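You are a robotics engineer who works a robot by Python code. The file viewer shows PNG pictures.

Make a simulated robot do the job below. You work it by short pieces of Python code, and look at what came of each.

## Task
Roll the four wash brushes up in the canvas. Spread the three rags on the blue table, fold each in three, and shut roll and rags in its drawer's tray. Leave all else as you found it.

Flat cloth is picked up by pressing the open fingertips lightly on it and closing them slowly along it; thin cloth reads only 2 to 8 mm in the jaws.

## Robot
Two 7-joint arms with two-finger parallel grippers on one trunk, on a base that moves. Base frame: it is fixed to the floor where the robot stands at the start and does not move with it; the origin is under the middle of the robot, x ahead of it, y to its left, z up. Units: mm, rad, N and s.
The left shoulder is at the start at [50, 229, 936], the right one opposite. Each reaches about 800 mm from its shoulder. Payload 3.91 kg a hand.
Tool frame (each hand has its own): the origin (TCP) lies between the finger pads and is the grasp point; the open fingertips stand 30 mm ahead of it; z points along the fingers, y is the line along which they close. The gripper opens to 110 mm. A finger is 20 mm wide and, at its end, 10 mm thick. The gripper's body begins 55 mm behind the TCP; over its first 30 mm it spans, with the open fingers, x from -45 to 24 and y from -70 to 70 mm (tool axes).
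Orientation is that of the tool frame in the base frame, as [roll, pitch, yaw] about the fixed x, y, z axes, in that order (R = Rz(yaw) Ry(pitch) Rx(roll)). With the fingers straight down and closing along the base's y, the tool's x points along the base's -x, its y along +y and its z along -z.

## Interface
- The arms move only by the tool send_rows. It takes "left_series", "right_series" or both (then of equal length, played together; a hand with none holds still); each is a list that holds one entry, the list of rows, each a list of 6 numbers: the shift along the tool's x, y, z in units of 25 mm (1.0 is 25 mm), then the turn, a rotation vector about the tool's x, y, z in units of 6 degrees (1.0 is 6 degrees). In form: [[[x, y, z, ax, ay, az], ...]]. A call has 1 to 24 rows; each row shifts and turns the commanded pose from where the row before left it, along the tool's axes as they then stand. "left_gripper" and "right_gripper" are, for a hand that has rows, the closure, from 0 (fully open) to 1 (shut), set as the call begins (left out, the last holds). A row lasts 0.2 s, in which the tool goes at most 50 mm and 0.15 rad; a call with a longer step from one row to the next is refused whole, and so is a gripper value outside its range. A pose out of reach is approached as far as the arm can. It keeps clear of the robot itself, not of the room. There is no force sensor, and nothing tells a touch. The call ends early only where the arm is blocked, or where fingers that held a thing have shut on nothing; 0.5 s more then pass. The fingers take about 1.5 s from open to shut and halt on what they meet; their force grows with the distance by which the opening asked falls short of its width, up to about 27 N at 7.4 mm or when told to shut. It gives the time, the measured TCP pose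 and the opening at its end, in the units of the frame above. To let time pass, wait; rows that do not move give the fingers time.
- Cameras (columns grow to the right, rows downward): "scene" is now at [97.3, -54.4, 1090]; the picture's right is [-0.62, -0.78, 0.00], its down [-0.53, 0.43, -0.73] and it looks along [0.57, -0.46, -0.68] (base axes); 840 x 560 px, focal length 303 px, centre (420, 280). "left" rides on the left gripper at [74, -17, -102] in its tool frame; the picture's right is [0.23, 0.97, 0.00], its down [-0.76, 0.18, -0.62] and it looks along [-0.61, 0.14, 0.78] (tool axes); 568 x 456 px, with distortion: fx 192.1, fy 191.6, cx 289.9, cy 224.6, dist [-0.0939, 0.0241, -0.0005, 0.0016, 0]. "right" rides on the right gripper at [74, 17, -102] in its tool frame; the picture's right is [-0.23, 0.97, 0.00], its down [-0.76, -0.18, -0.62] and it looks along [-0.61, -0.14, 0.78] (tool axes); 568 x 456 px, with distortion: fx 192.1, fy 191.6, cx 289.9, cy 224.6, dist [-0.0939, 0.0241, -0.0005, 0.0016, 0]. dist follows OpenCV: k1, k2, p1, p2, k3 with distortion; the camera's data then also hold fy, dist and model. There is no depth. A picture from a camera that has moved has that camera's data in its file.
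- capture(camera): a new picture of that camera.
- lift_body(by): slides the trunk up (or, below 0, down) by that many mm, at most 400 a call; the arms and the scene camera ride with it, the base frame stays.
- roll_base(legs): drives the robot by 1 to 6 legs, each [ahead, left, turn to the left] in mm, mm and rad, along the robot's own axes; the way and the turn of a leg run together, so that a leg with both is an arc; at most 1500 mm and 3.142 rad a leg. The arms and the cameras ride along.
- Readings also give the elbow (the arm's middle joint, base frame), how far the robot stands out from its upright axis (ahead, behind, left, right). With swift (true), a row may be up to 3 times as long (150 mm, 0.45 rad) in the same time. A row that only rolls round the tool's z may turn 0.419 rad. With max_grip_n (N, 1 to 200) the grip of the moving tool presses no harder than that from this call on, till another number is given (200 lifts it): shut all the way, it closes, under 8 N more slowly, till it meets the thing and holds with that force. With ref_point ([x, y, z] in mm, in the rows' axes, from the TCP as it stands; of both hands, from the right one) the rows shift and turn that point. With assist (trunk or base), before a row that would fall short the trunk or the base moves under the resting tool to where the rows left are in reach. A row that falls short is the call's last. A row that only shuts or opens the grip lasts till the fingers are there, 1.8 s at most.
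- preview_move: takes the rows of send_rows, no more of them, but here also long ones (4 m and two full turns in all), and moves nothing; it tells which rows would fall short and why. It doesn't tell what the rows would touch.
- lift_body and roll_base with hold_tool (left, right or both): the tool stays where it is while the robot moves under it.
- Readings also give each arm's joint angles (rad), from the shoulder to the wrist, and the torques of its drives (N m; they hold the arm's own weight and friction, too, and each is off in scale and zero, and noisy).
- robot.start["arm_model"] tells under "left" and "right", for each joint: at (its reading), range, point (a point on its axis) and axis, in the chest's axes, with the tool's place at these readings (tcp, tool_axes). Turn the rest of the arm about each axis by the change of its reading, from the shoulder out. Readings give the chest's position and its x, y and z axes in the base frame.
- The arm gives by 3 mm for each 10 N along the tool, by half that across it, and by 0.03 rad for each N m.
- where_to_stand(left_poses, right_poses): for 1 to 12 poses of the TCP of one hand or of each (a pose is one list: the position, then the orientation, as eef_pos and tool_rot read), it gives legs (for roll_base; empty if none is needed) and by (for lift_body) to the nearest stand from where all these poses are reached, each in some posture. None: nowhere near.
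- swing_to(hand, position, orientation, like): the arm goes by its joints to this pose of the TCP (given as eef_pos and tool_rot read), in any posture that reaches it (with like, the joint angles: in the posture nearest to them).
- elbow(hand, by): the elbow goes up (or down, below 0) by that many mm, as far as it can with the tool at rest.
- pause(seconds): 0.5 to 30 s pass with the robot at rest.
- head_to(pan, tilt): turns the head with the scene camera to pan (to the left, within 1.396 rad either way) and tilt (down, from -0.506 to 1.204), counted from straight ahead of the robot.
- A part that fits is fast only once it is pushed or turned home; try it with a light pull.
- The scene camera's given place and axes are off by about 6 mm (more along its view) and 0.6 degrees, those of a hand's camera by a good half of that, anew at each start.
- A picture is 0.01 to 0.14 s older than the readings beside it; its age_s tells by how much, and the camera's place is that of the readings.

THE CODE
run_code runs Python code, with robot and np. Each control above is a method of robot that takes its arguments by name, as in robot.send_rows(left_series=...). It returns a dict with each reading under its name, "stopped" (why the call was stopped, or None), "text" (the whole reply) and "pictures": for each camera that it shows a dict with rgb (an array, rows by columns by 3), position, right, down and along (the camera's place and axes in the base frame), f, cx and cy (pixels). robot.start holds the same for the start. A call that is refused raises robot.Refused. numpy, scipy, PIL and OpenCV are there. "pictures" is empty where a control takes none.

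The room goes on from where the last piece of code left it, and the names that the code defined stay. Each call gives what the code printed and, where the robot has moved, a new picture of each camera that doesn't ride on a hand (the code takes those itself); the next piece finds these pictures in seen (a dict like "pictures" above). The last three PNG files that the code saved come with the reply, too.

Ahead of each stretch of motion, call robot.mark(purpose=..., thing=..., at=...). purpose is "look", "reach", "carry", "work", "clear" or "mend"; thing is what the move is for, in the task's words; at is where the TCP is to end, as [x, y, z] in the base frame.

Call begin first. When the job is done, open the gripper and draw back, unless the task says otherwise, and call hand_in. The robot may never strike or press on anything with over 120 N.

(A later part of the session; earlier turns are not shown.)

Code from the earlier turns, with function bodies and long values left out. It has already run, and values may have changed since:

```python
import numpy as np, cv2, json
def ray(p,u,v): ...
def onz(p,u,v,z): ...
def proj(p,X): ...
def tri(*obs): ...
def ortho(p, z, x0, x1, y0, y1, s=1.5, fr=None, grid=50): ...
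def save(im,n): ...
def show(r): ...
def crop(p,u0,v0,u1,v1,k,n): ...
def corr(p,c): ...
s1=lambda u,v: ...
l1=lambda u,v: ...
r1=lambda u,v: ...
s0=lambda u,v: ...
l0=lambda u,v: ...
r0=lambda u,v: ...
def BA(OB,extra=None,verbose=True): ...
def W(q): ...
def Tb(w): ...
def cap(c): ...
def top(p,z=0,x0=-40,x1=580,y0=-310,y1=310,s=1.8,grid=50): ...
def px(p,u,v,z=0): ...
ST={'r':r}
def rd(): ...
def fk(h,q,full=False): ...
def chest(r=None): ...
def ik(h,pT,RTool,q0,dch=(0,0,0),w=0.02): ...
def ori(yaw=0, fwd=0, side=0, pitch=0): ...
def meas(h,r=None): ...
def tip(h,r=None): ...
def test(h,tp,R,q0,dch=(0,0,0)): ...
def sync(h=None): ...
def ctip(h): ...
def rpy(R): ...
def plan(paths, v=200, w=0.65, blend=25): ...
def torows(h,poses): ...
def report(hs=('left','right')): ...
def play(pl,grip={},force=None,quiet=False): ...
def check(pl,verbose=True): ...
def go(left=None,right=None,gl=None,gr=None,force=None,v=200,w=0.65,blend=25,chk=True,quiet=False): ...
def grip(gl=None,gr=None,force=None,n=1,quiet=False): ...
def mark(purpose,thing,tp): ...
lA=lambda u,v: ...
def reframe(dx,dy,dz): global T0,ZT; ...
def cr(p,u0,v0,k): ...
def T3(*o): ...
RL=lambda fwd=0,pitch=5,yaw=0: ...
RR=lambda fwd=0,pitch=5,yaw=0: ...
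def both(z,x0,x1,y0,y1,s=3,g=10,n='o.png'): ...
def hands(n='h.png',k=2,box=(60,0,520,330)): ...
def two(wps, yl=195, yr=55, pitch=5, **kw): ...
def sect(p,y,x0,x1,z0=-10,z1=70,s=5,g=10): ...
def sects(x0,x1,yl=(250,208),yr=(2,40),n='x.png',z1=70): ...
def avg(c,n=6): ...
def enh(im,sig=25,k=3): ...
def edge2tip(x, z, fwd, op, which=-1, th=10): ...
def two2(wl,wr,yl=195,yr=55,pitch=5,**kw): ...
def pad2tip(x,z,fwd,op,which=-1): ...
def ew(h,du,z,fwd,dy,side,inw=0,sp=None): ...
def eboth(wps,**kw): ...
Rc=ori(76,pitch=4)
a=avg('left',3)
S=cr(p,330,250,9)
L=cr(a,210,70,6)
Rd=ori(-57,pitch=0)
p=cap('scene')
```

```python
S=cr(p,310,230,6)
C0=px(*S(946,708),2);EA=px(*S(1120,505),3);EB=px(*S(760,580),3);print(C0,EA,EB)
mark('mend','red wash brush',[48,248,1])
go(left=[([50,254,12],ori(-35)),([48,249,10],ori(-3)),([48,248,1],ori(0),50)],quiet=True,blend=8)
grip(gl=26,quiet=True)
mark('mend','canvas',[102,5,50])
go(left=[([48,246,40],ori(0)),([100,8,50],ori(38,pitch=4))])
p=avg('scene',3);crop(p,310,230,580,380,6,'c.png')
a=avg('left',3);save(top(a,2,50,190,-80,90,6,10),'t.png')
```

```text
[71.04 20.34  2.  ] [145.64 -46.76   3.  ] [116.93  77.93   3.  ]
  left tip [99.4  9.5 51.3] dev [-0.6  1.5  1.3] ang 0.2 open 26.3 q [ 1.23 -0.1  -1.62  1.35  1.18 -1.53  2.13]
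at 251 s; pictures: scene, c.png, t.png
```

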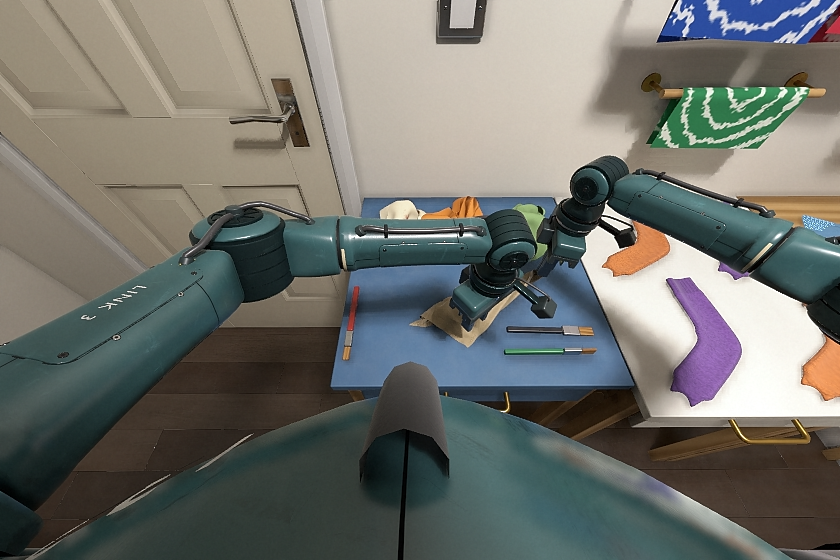

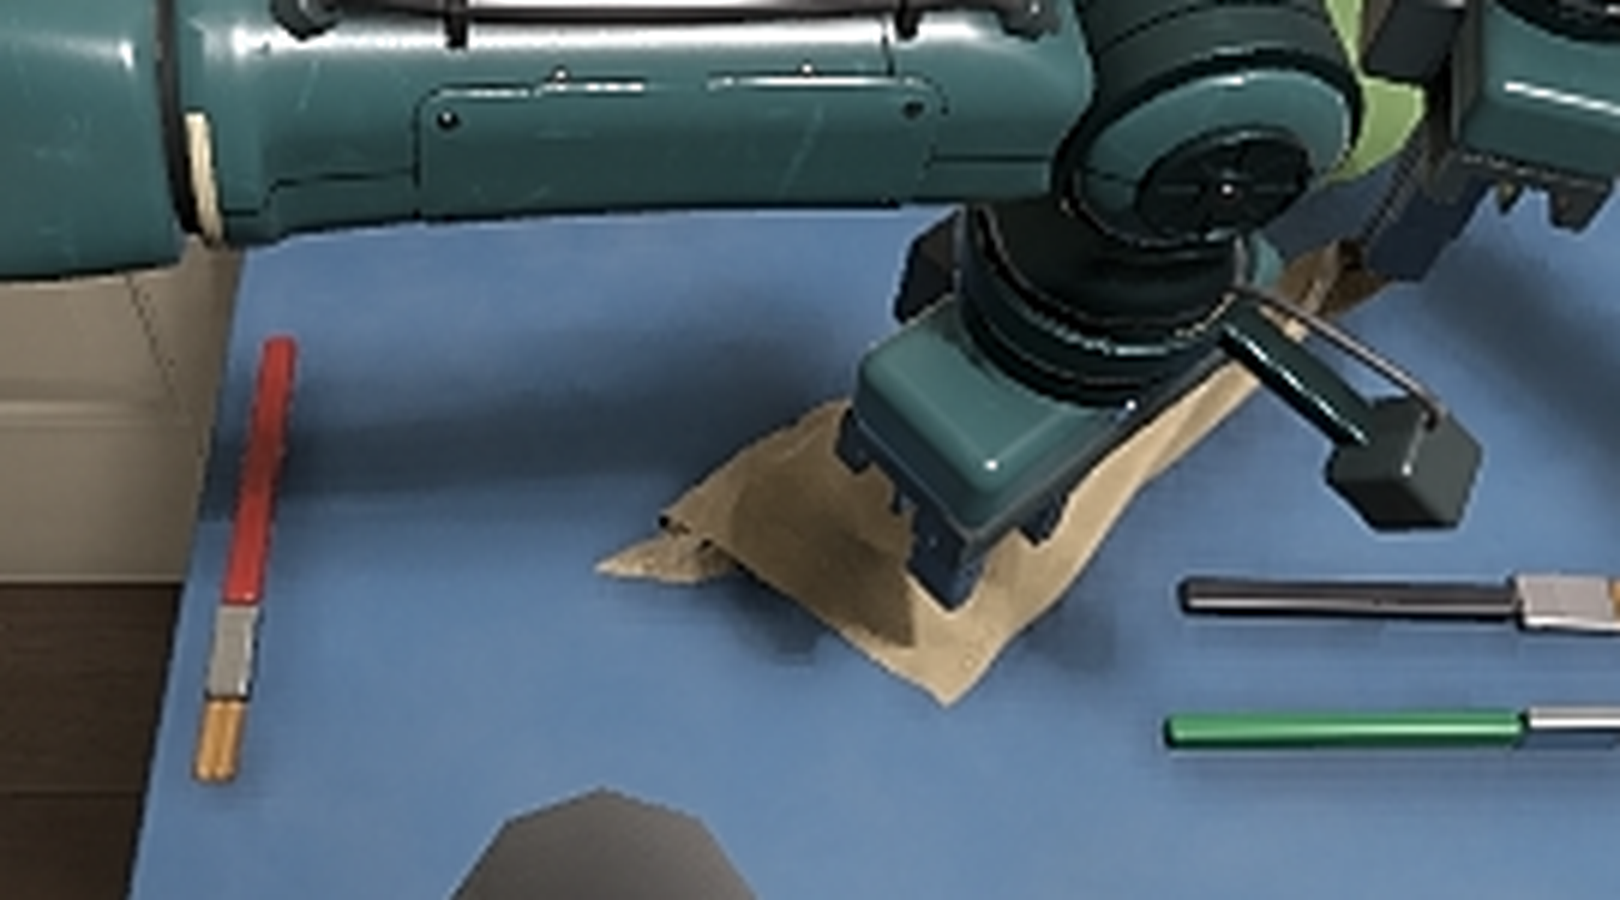

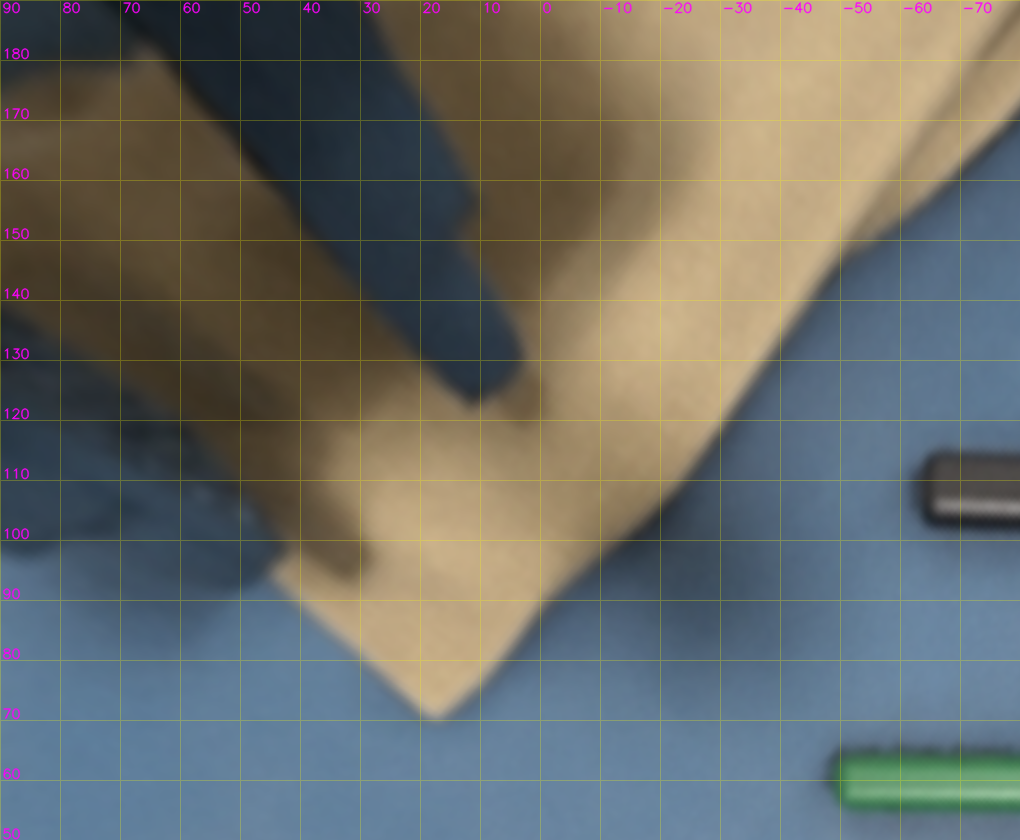

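```python
Rp_=ori(42,pitch=3)
go(left=[([96,6,-2.3],Rp_,80)])
grip(gl=0,force=20)
for tp in ([250,205,275],):
    test('left',tp,ori(0,fwd=30),np.array(ST['r']['left_joint angles']))
test('right',[250,-5,275],ori(90,fwd=30),np.array(ST['r']['right_joint angles']))
mark('mend','canvas',[230,200,275])
go(left=[([110,40,90],ori(34,fwd=8)),([170,130,210],ori(15,fwd=22)),([215,195,275],ori(0,fwd=30))],
   right=[([205,-125,120],ori(80,fwd=8)),([205,-55,215],ori(86,fwd=22)),([215,0,275],ori(90,fwd=30))],v=170,blend=40)
hands('h0.png')
p=cap('scene');crop(p,300,130,560,380,5,'c.png')
```

```text
left tip [96.3  6.7  2.3] dev [0.3 0.7 4.6] ang 0.3 open 25.9 q [ 1.15 -0.12 -1.67  1.26  1.14 -1.43  2.17]
  left tip [96.2  6.1  2.3] dev [0.2 0.1 4.6] ang 0.3 open 2.2 q [ 1.15 -0.12 -1.67  1.26  1.14 -1.43  2.17]
left [250, 205, 275] q [ 1.67  0.52 -1.5   1.76  1.18 -1.5   1.24] err 0.0 0.0 elbow [ 26. 482. 433.]
right [250, -5, 275] q [ 1.47  0.58 -1.26  1.81  1.06 -1.63 -0.44] err 0.0 0.0 elbow [  19. -268.  386.]
  left tip [214.4 196.3 275.9] dev [-0.6  1.3  0.9] ang 0.0 open 2.2 q [ 1.68  0.53 -1.5   1.89  1.19 -1.55  1.35]
  right tip [213.8   2.4 275.9] dev [-1.2  2.4  0.9] ang 0.2 open 1.9 q [ 1.49  0.61 -1.27  1.94  1.09 -1.68 -0.33]
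at 258 s; pictures: scene, h0.png, c.png
```

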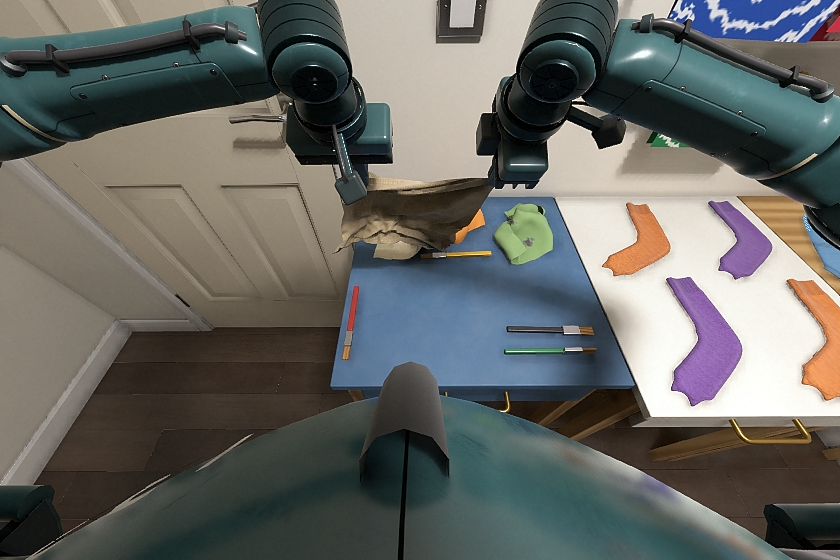

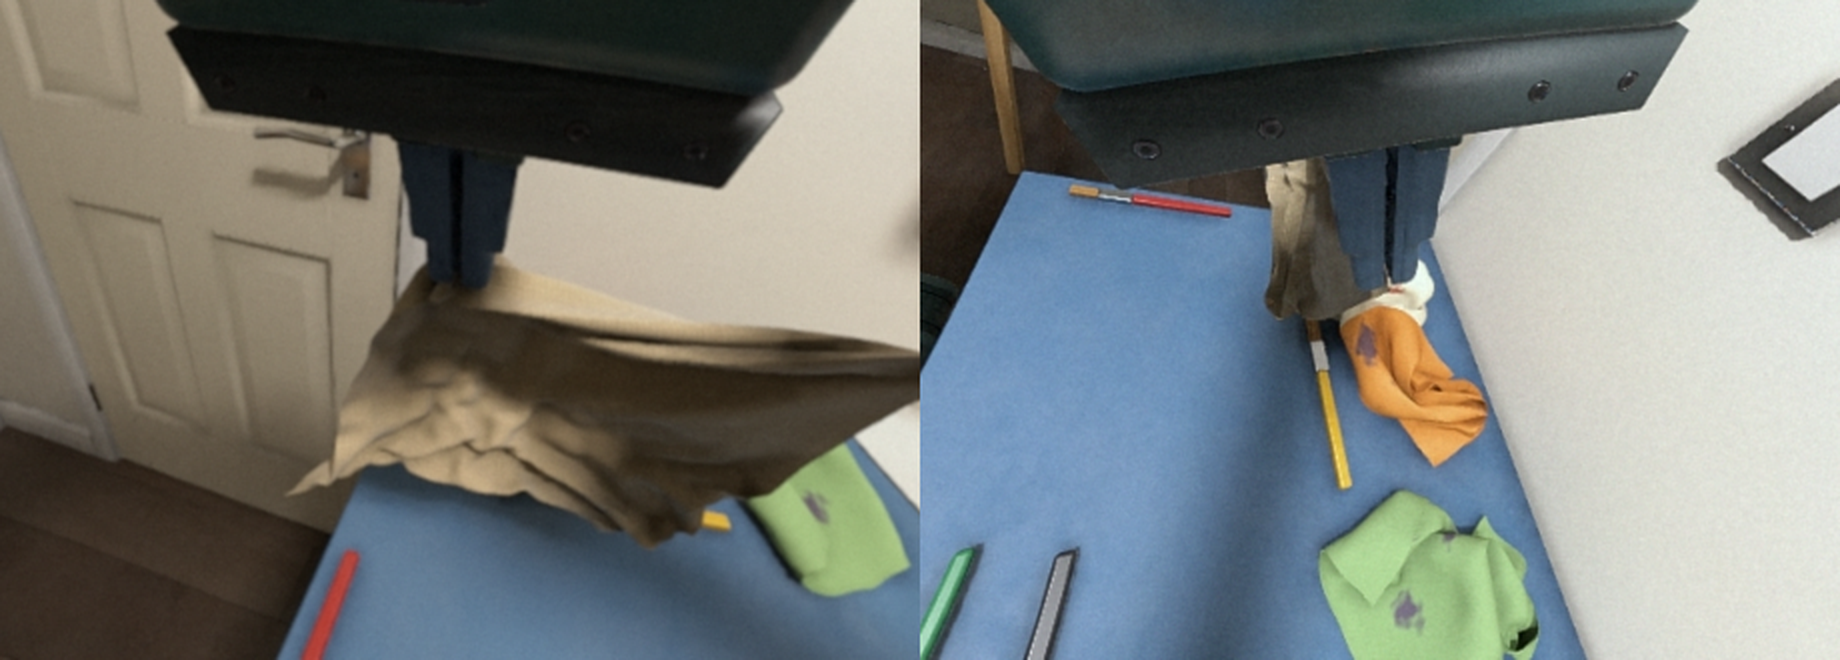

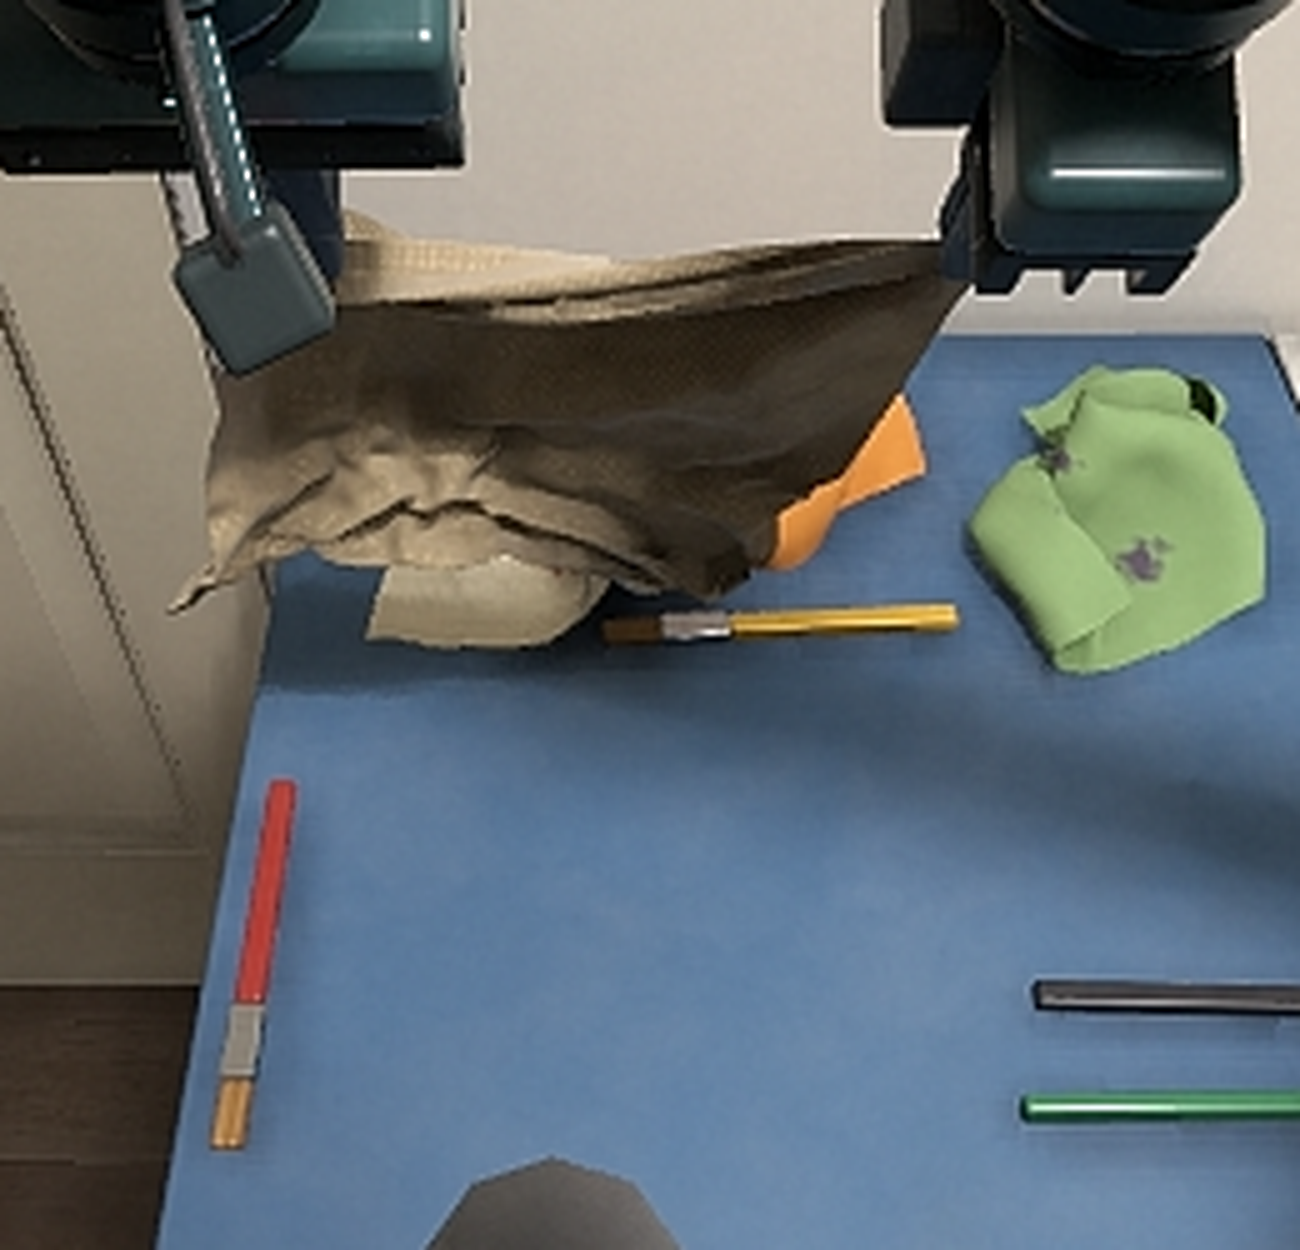

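```python
p=avg('scene',5);a=avg('left',5);b=avg('right',5)
q=dict(p);q['rgb']=(255*(p['rgb']/255.)**0.6).astype(np.uint8);crop(q,325,165,500,265,10,'c.png')
q=dict(a);q['rgb']=(255*(a['rgb'][::-1,::-1]/255.)**0.6).astype(np.uint8);crop(q,170,230,568,420,4,'a.png')
q=dict(b);q['rgb']=(255*(b['rgb'][::-1,::-1]/255.)**0.6).astype(np.uint8);crop(q,200,190,310,310,8,'b.png')
```

```text
at 258 s; pictures: c.png, a.png, b.png
```

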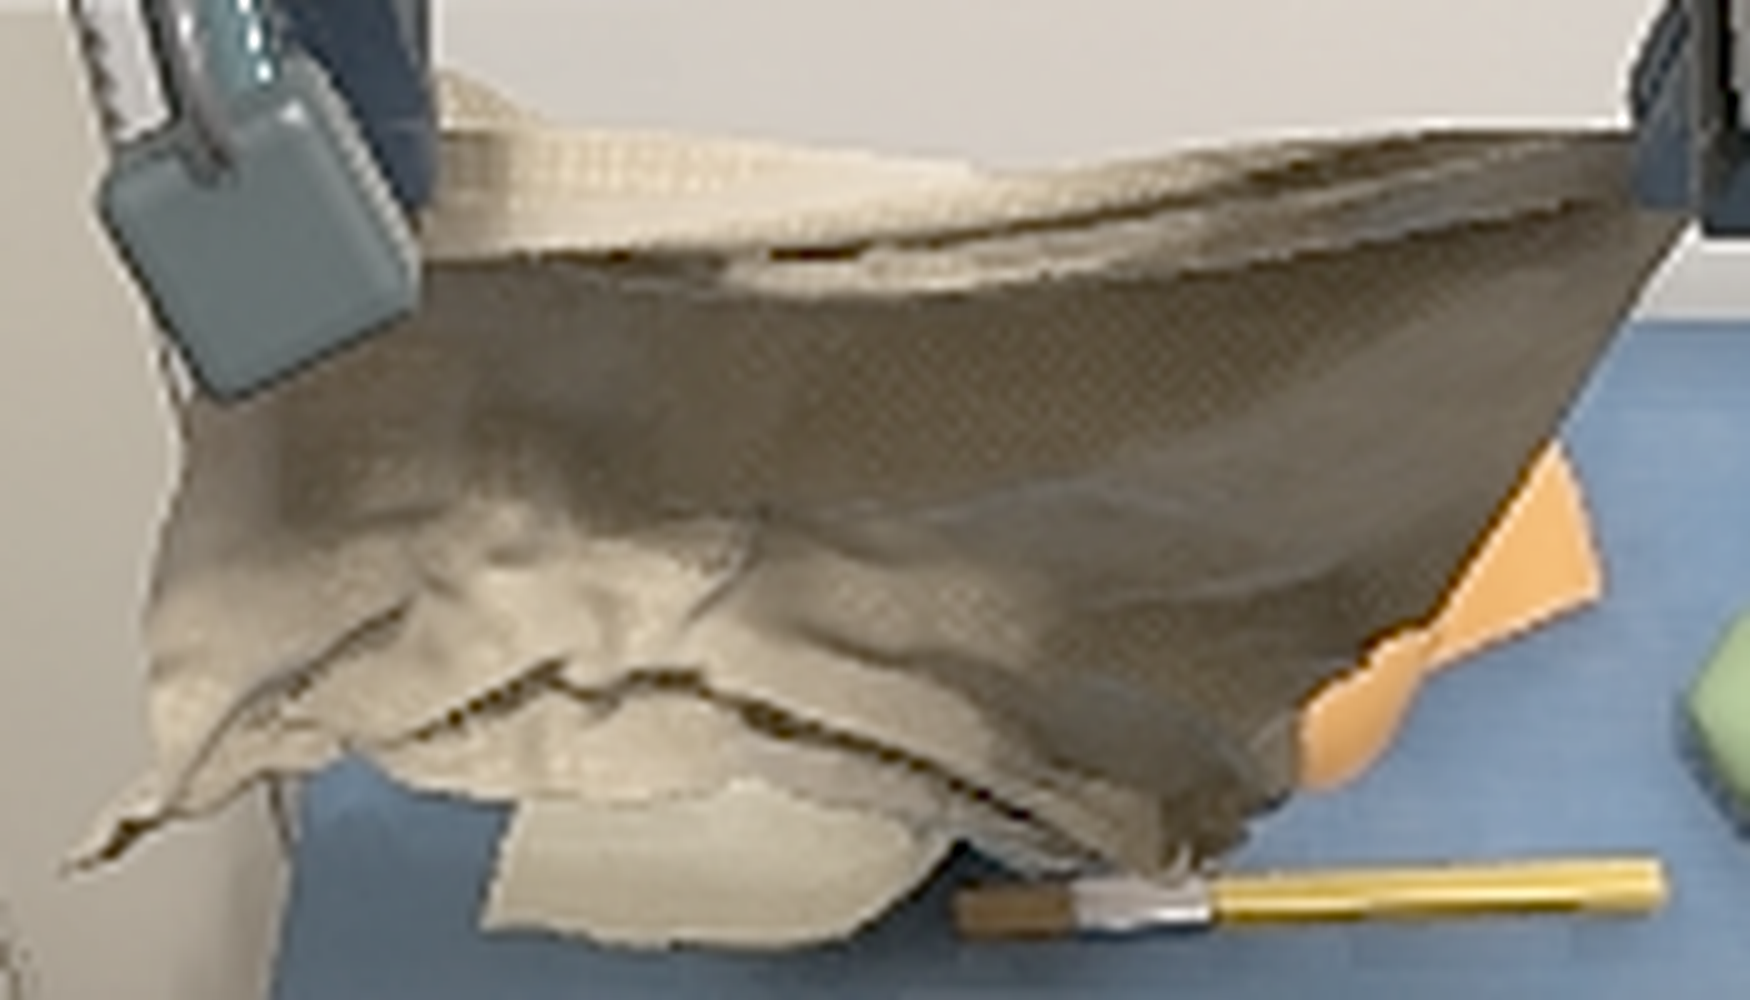

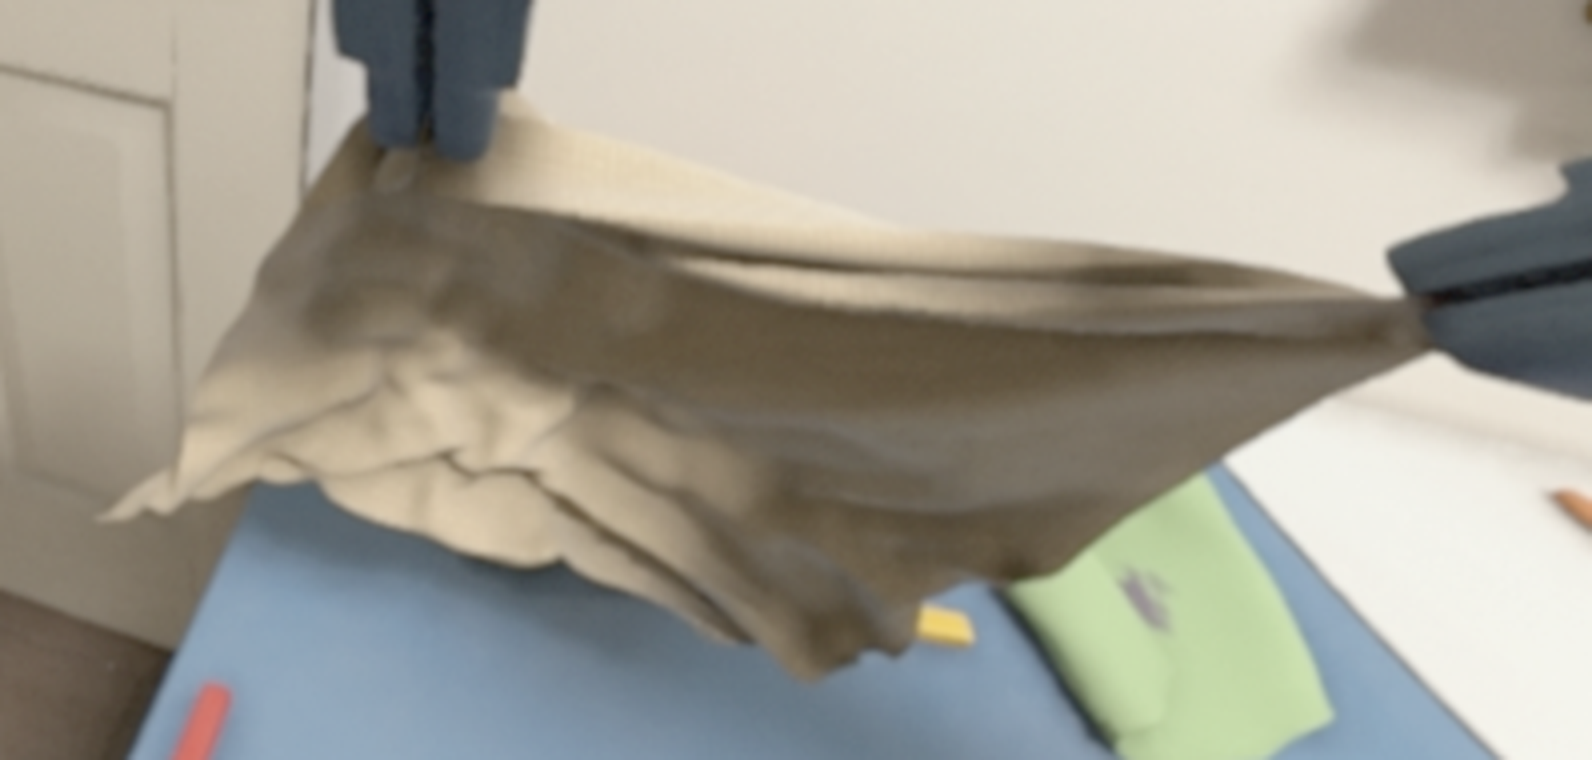

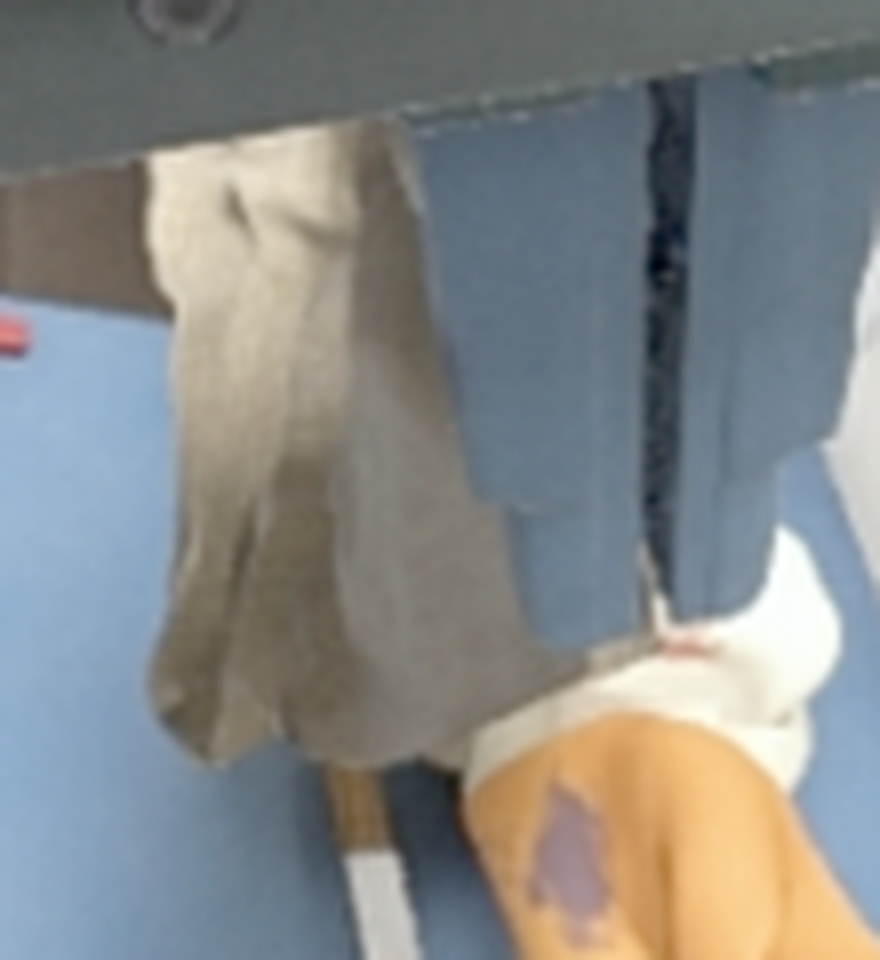

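```python
mark('mend','canvas',[235,178,8])
go(left=[([105,180,160],ori(0,fwd=15)),([130,178,105],ori(0,fwd=12)),([235,178,10],ori(0,fwd=8))],
   right=[([105,-15,160],ori(90,fwd=15)),([130,-17,105],ori(90,fwd=12)),([235,-17,14],ori(90,fwd=8))],v=150,blend=30)
hands('h0.png')
p=avg('scene',4);crop(p,330,250,520,370,9,'c.png')
```

```text
left tip [233.9 178.9  10.9] dev [-1.1  0.9  0.9] ang 0.3 open 2.2 q [ 1.28  0.29 -1.7   1.28  1.23 -1.22  1.08]
  right tip [233.7 -14.8  14.5] dev [-1.3  2.2  0.5] ang 0.2 open 1.9 q [ 1.12  0.48 -1.44  1.38  1.08 -1.34 -0.64]
at 261 s; pictures: scene, h0.png, c.png
```

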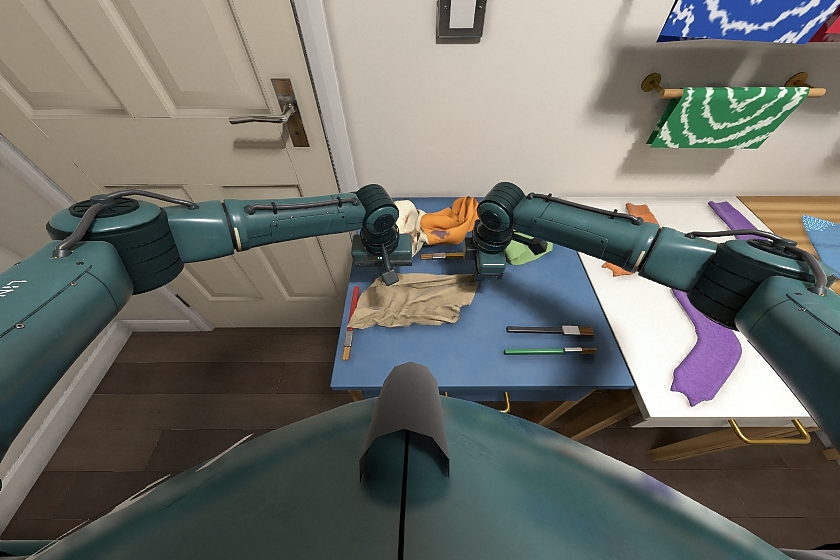

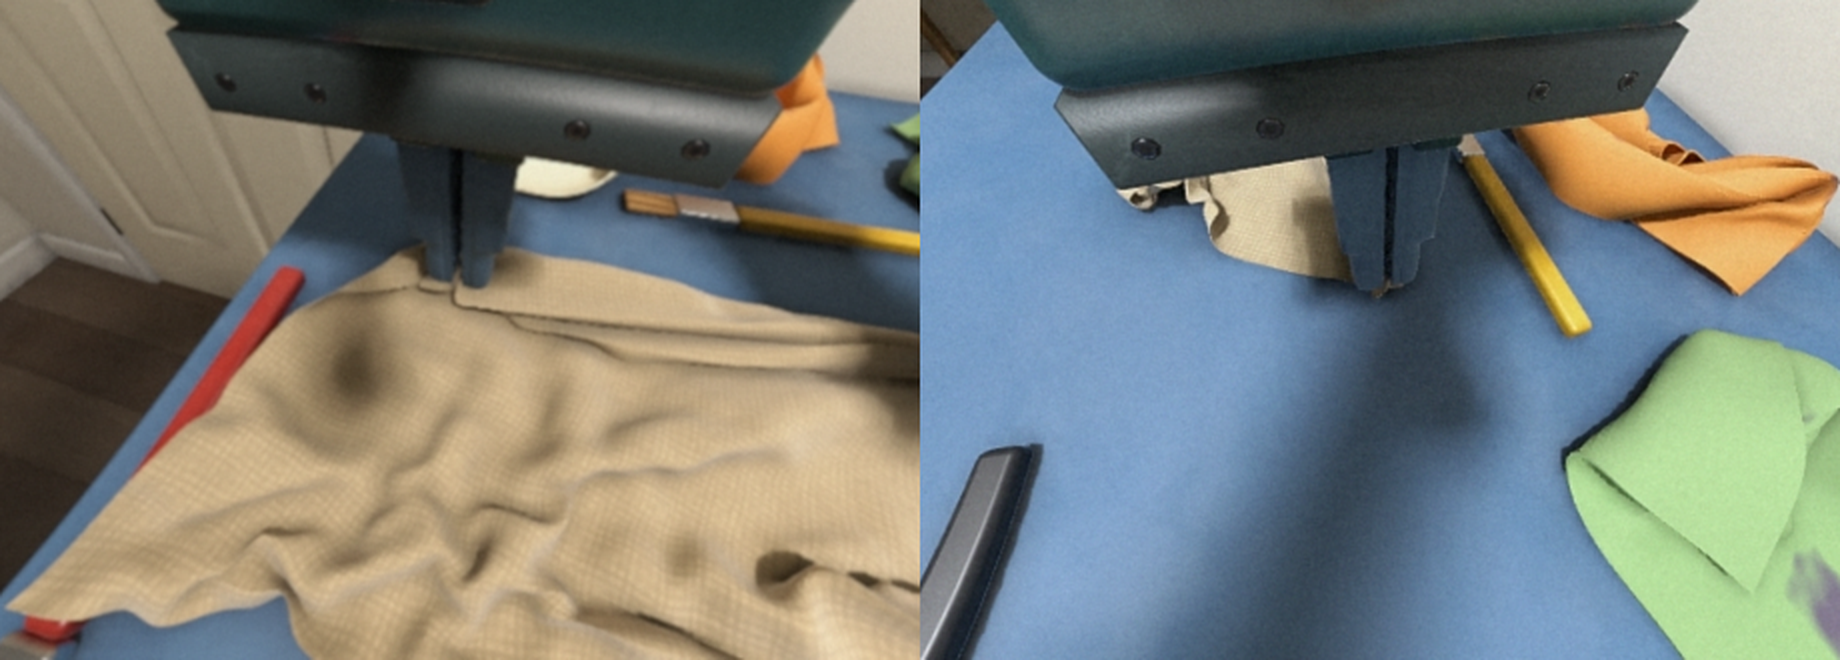

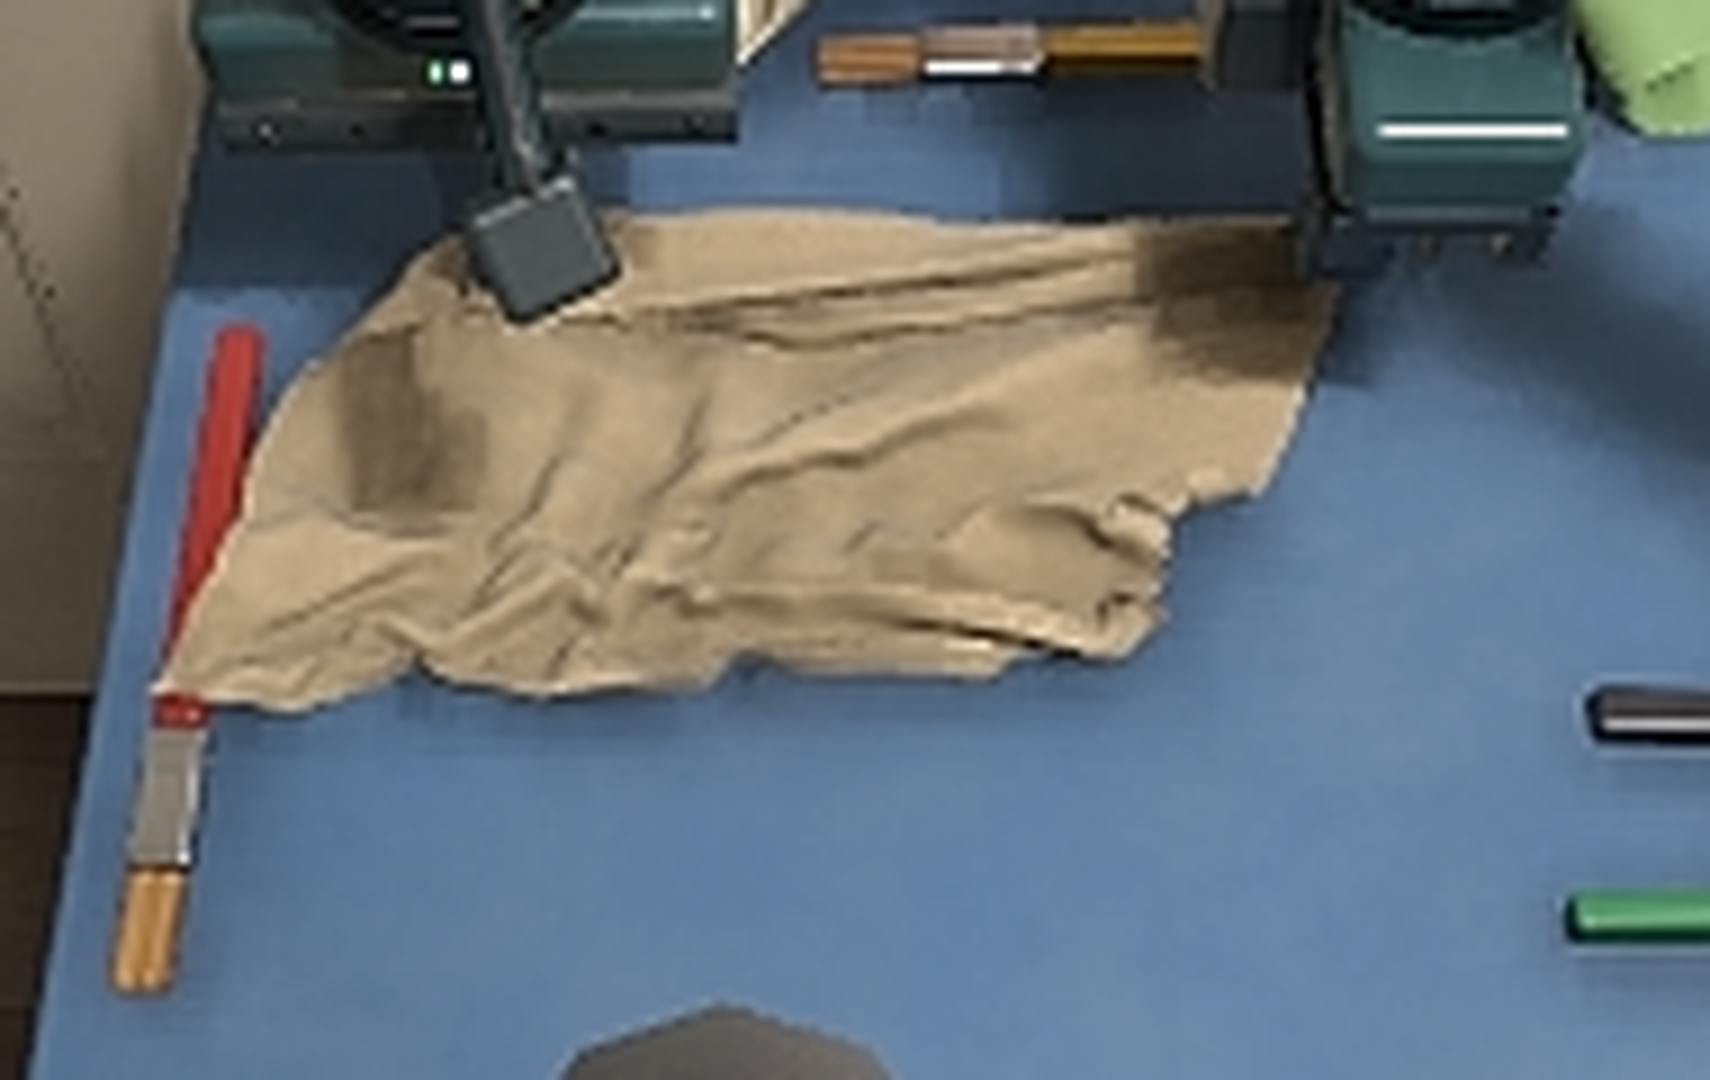

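```python
import os;print(sorted(os.listdir('.')))
p0=robot.start['pictures']['scene']
try:
    save(top(p0,1,0,560,-280,280,2,50),'t.png')
except Exception as e: print(e)
a=avg('left',5)
save(top(a,3,90,270,-10,270,6,20),'a.png')
save(a['rgb'][::-1,::-1].repeat(3,0).repeat(3,1)[600:],'b.png')
```

```text
['.link', '.mark', '.new', '.shown', 'a.png', 'b.png', 'c.png', 'h.png', 'h0.png', 'h1.png', 'hands.png', 'l.png', 'l0.png', 'now.json', 'o.png', 'o2.png', 'pics', 'printed.txt', 'r.png', 's.png', 'scene.png', 't.png', 't2.png', 'x.png']
at 261 s; pictures: t.png, a.png, b.png
```

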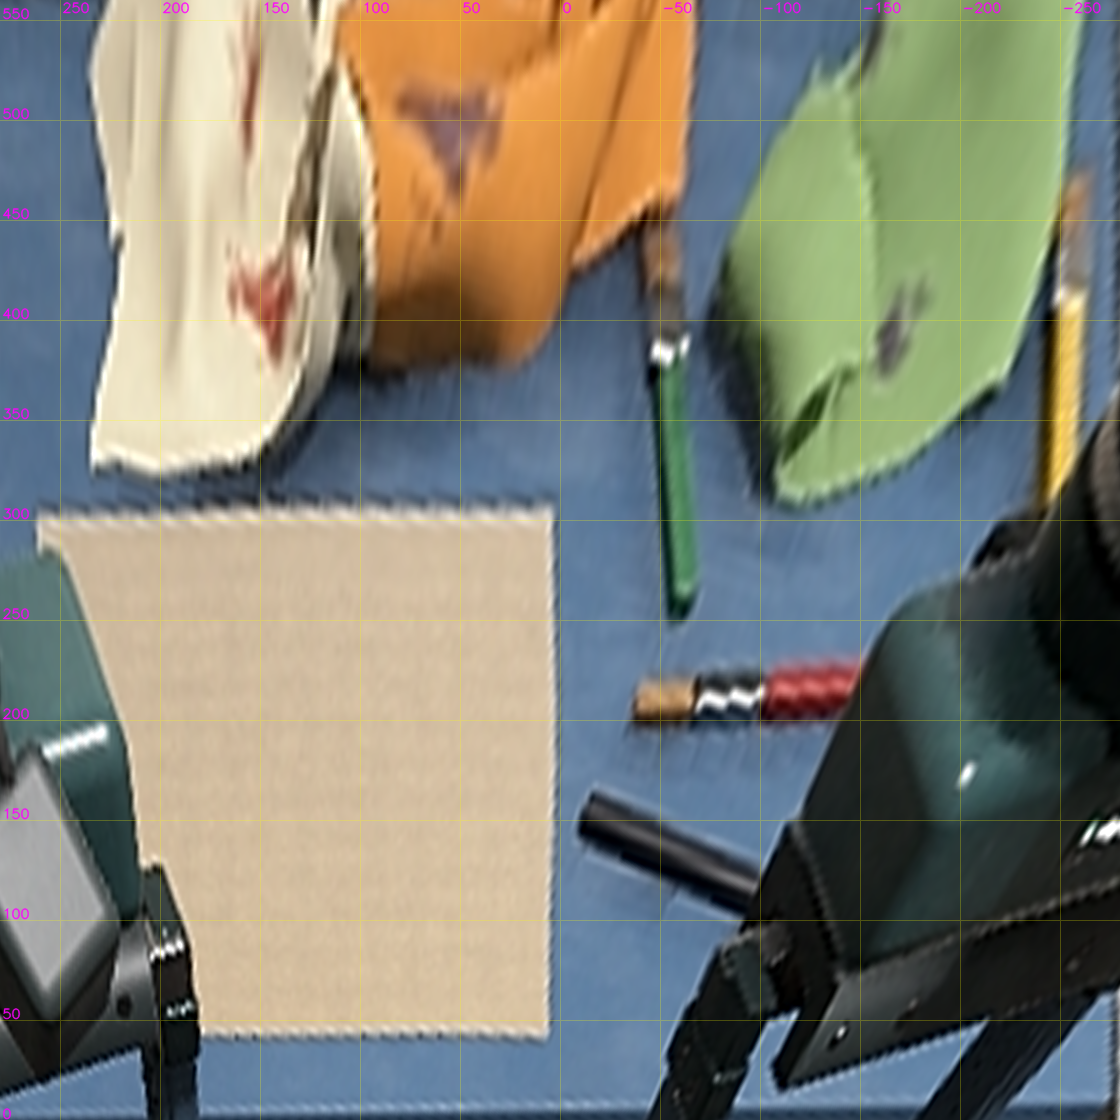

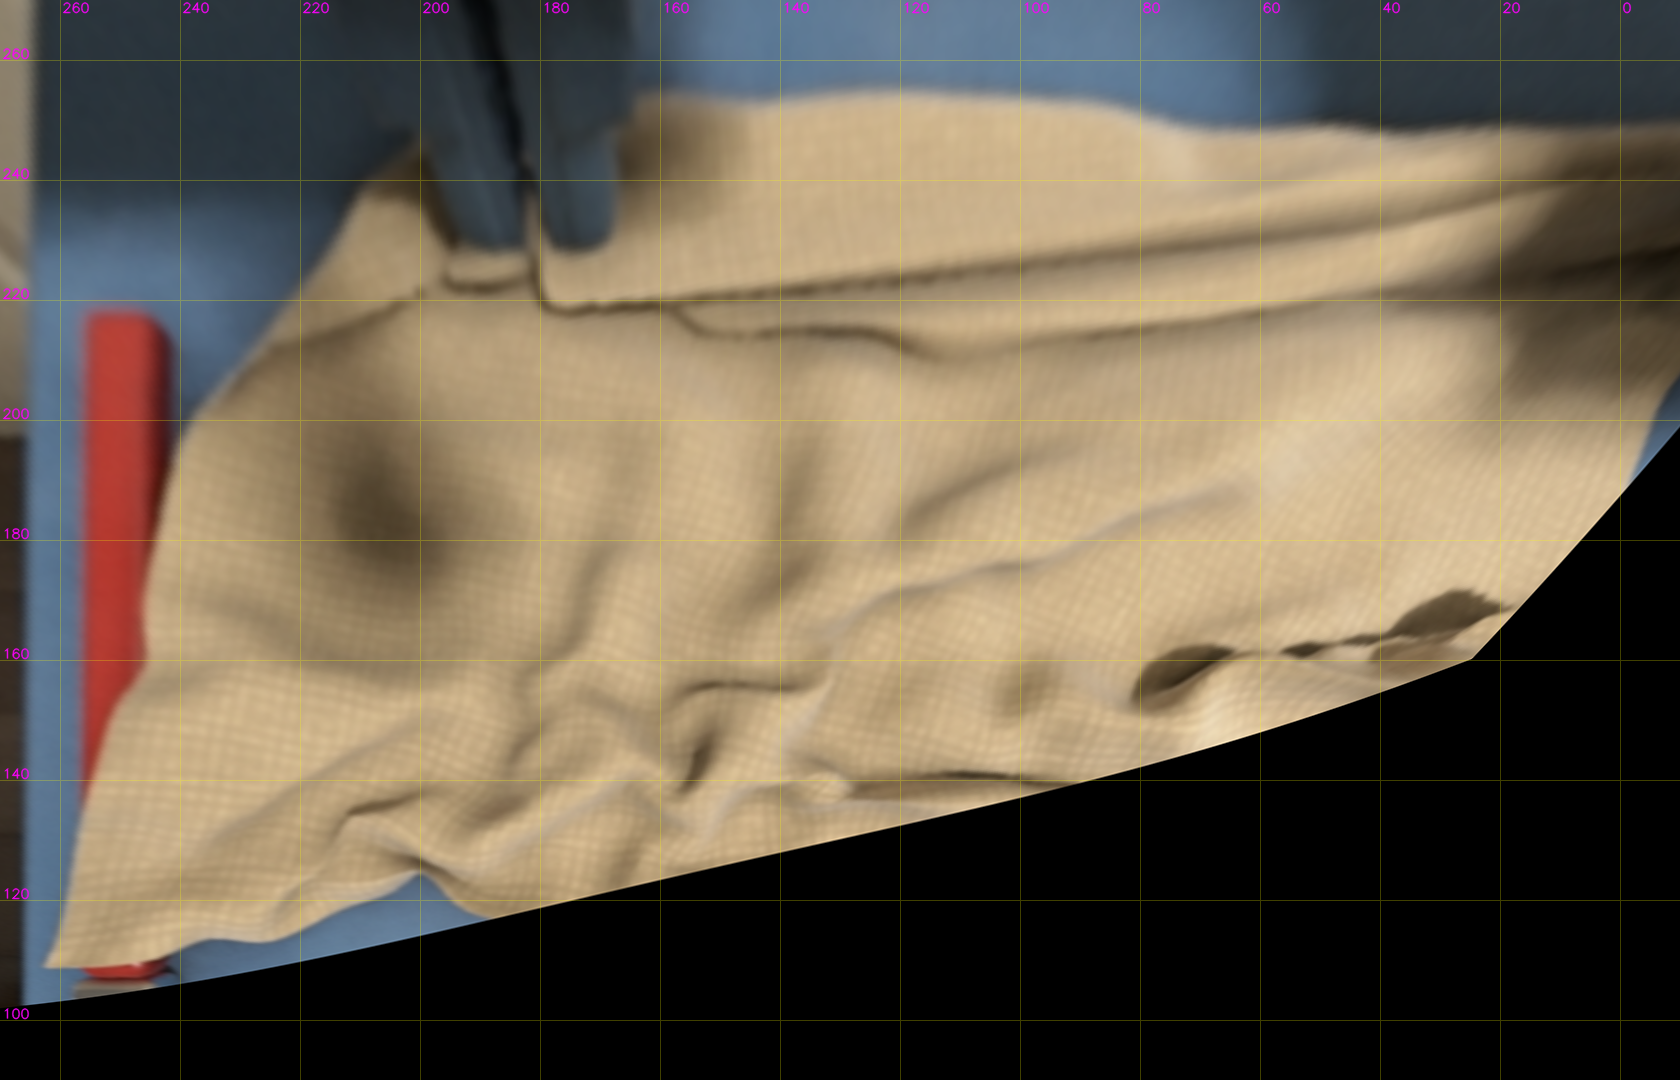

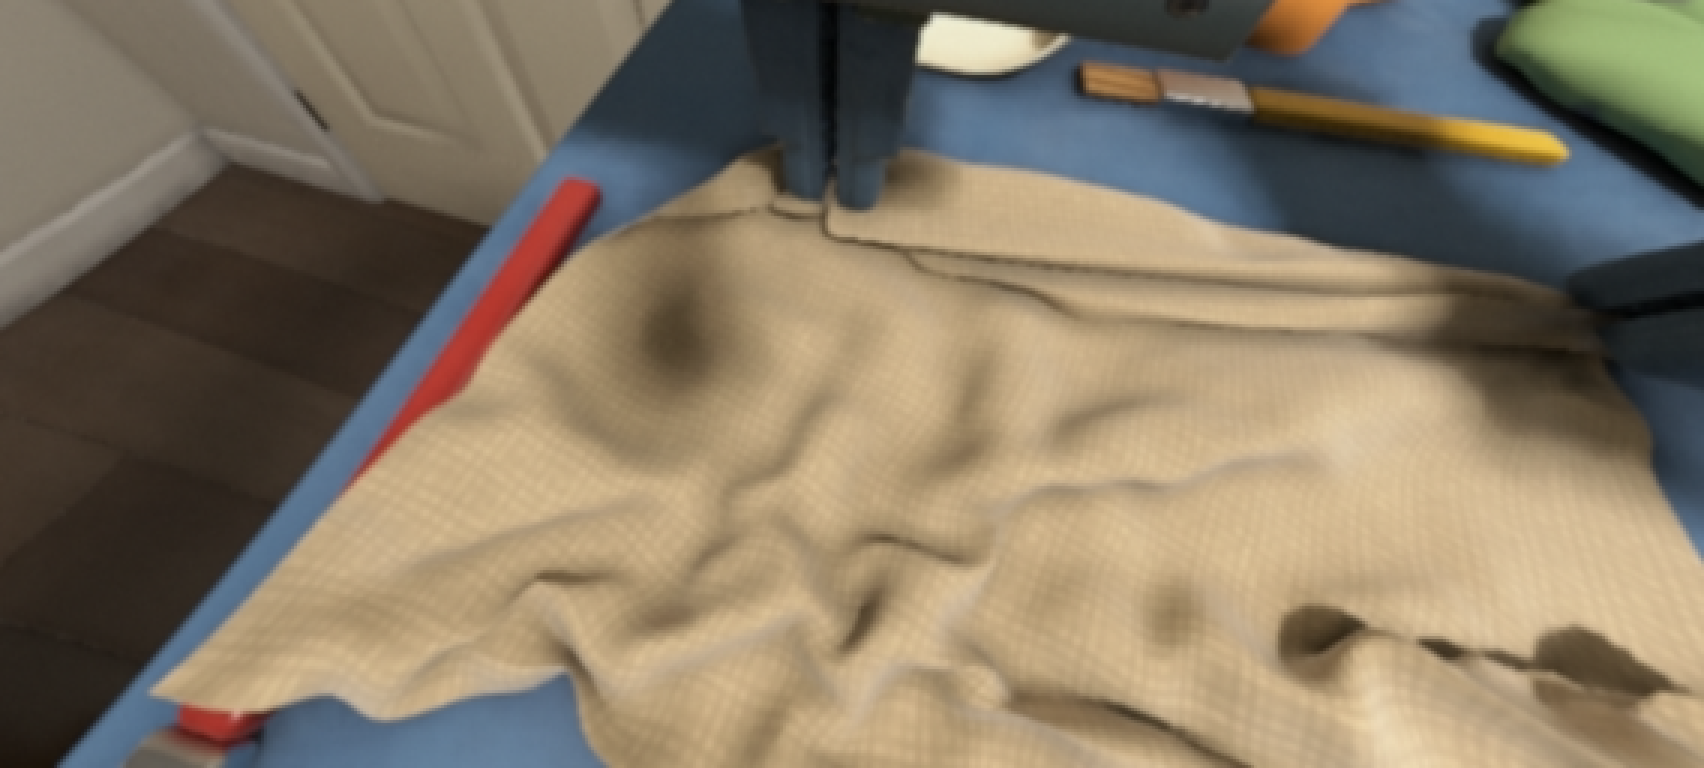

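```python
grip(gl=26,quiet=True)
mark('mend','canvas',[130,50,55])
go(left=[([232,178,45],ori(0,fwd=8)),([140,62,58],ori(-10,fwd=15))],
   right=[([234,-18,14],ori(85,fwd=8,side=8)),([234,-19,14],ori(70,fwd=4,side=22))])
p=avg('scene',4);crop(p,330,250,520,370,9,'c.png')
a=avg('left',5);save(top(a,4,90,220,-20,160,8,10),'a.png');crop(a,150,60,400,260,6,'b.png')
```

```text
left tip [139.1  63.7  58.7] dev [-0.9  1.7  0.7] ang 0.3 open 26.3 q [ 1.34  0.1  -1.74  1.59  1.07 -1.38  1.41]
  right tip [233.7 -16.9  15.1] dev [-0.3  2.1  1.1] ang 0.2 open 1.9 q [ 0.98  0.6  -1.22  1.34  1.37 -1.16 -0.6 ]
at 268 s; pictures: scene, c.png, a.png, b.png
```

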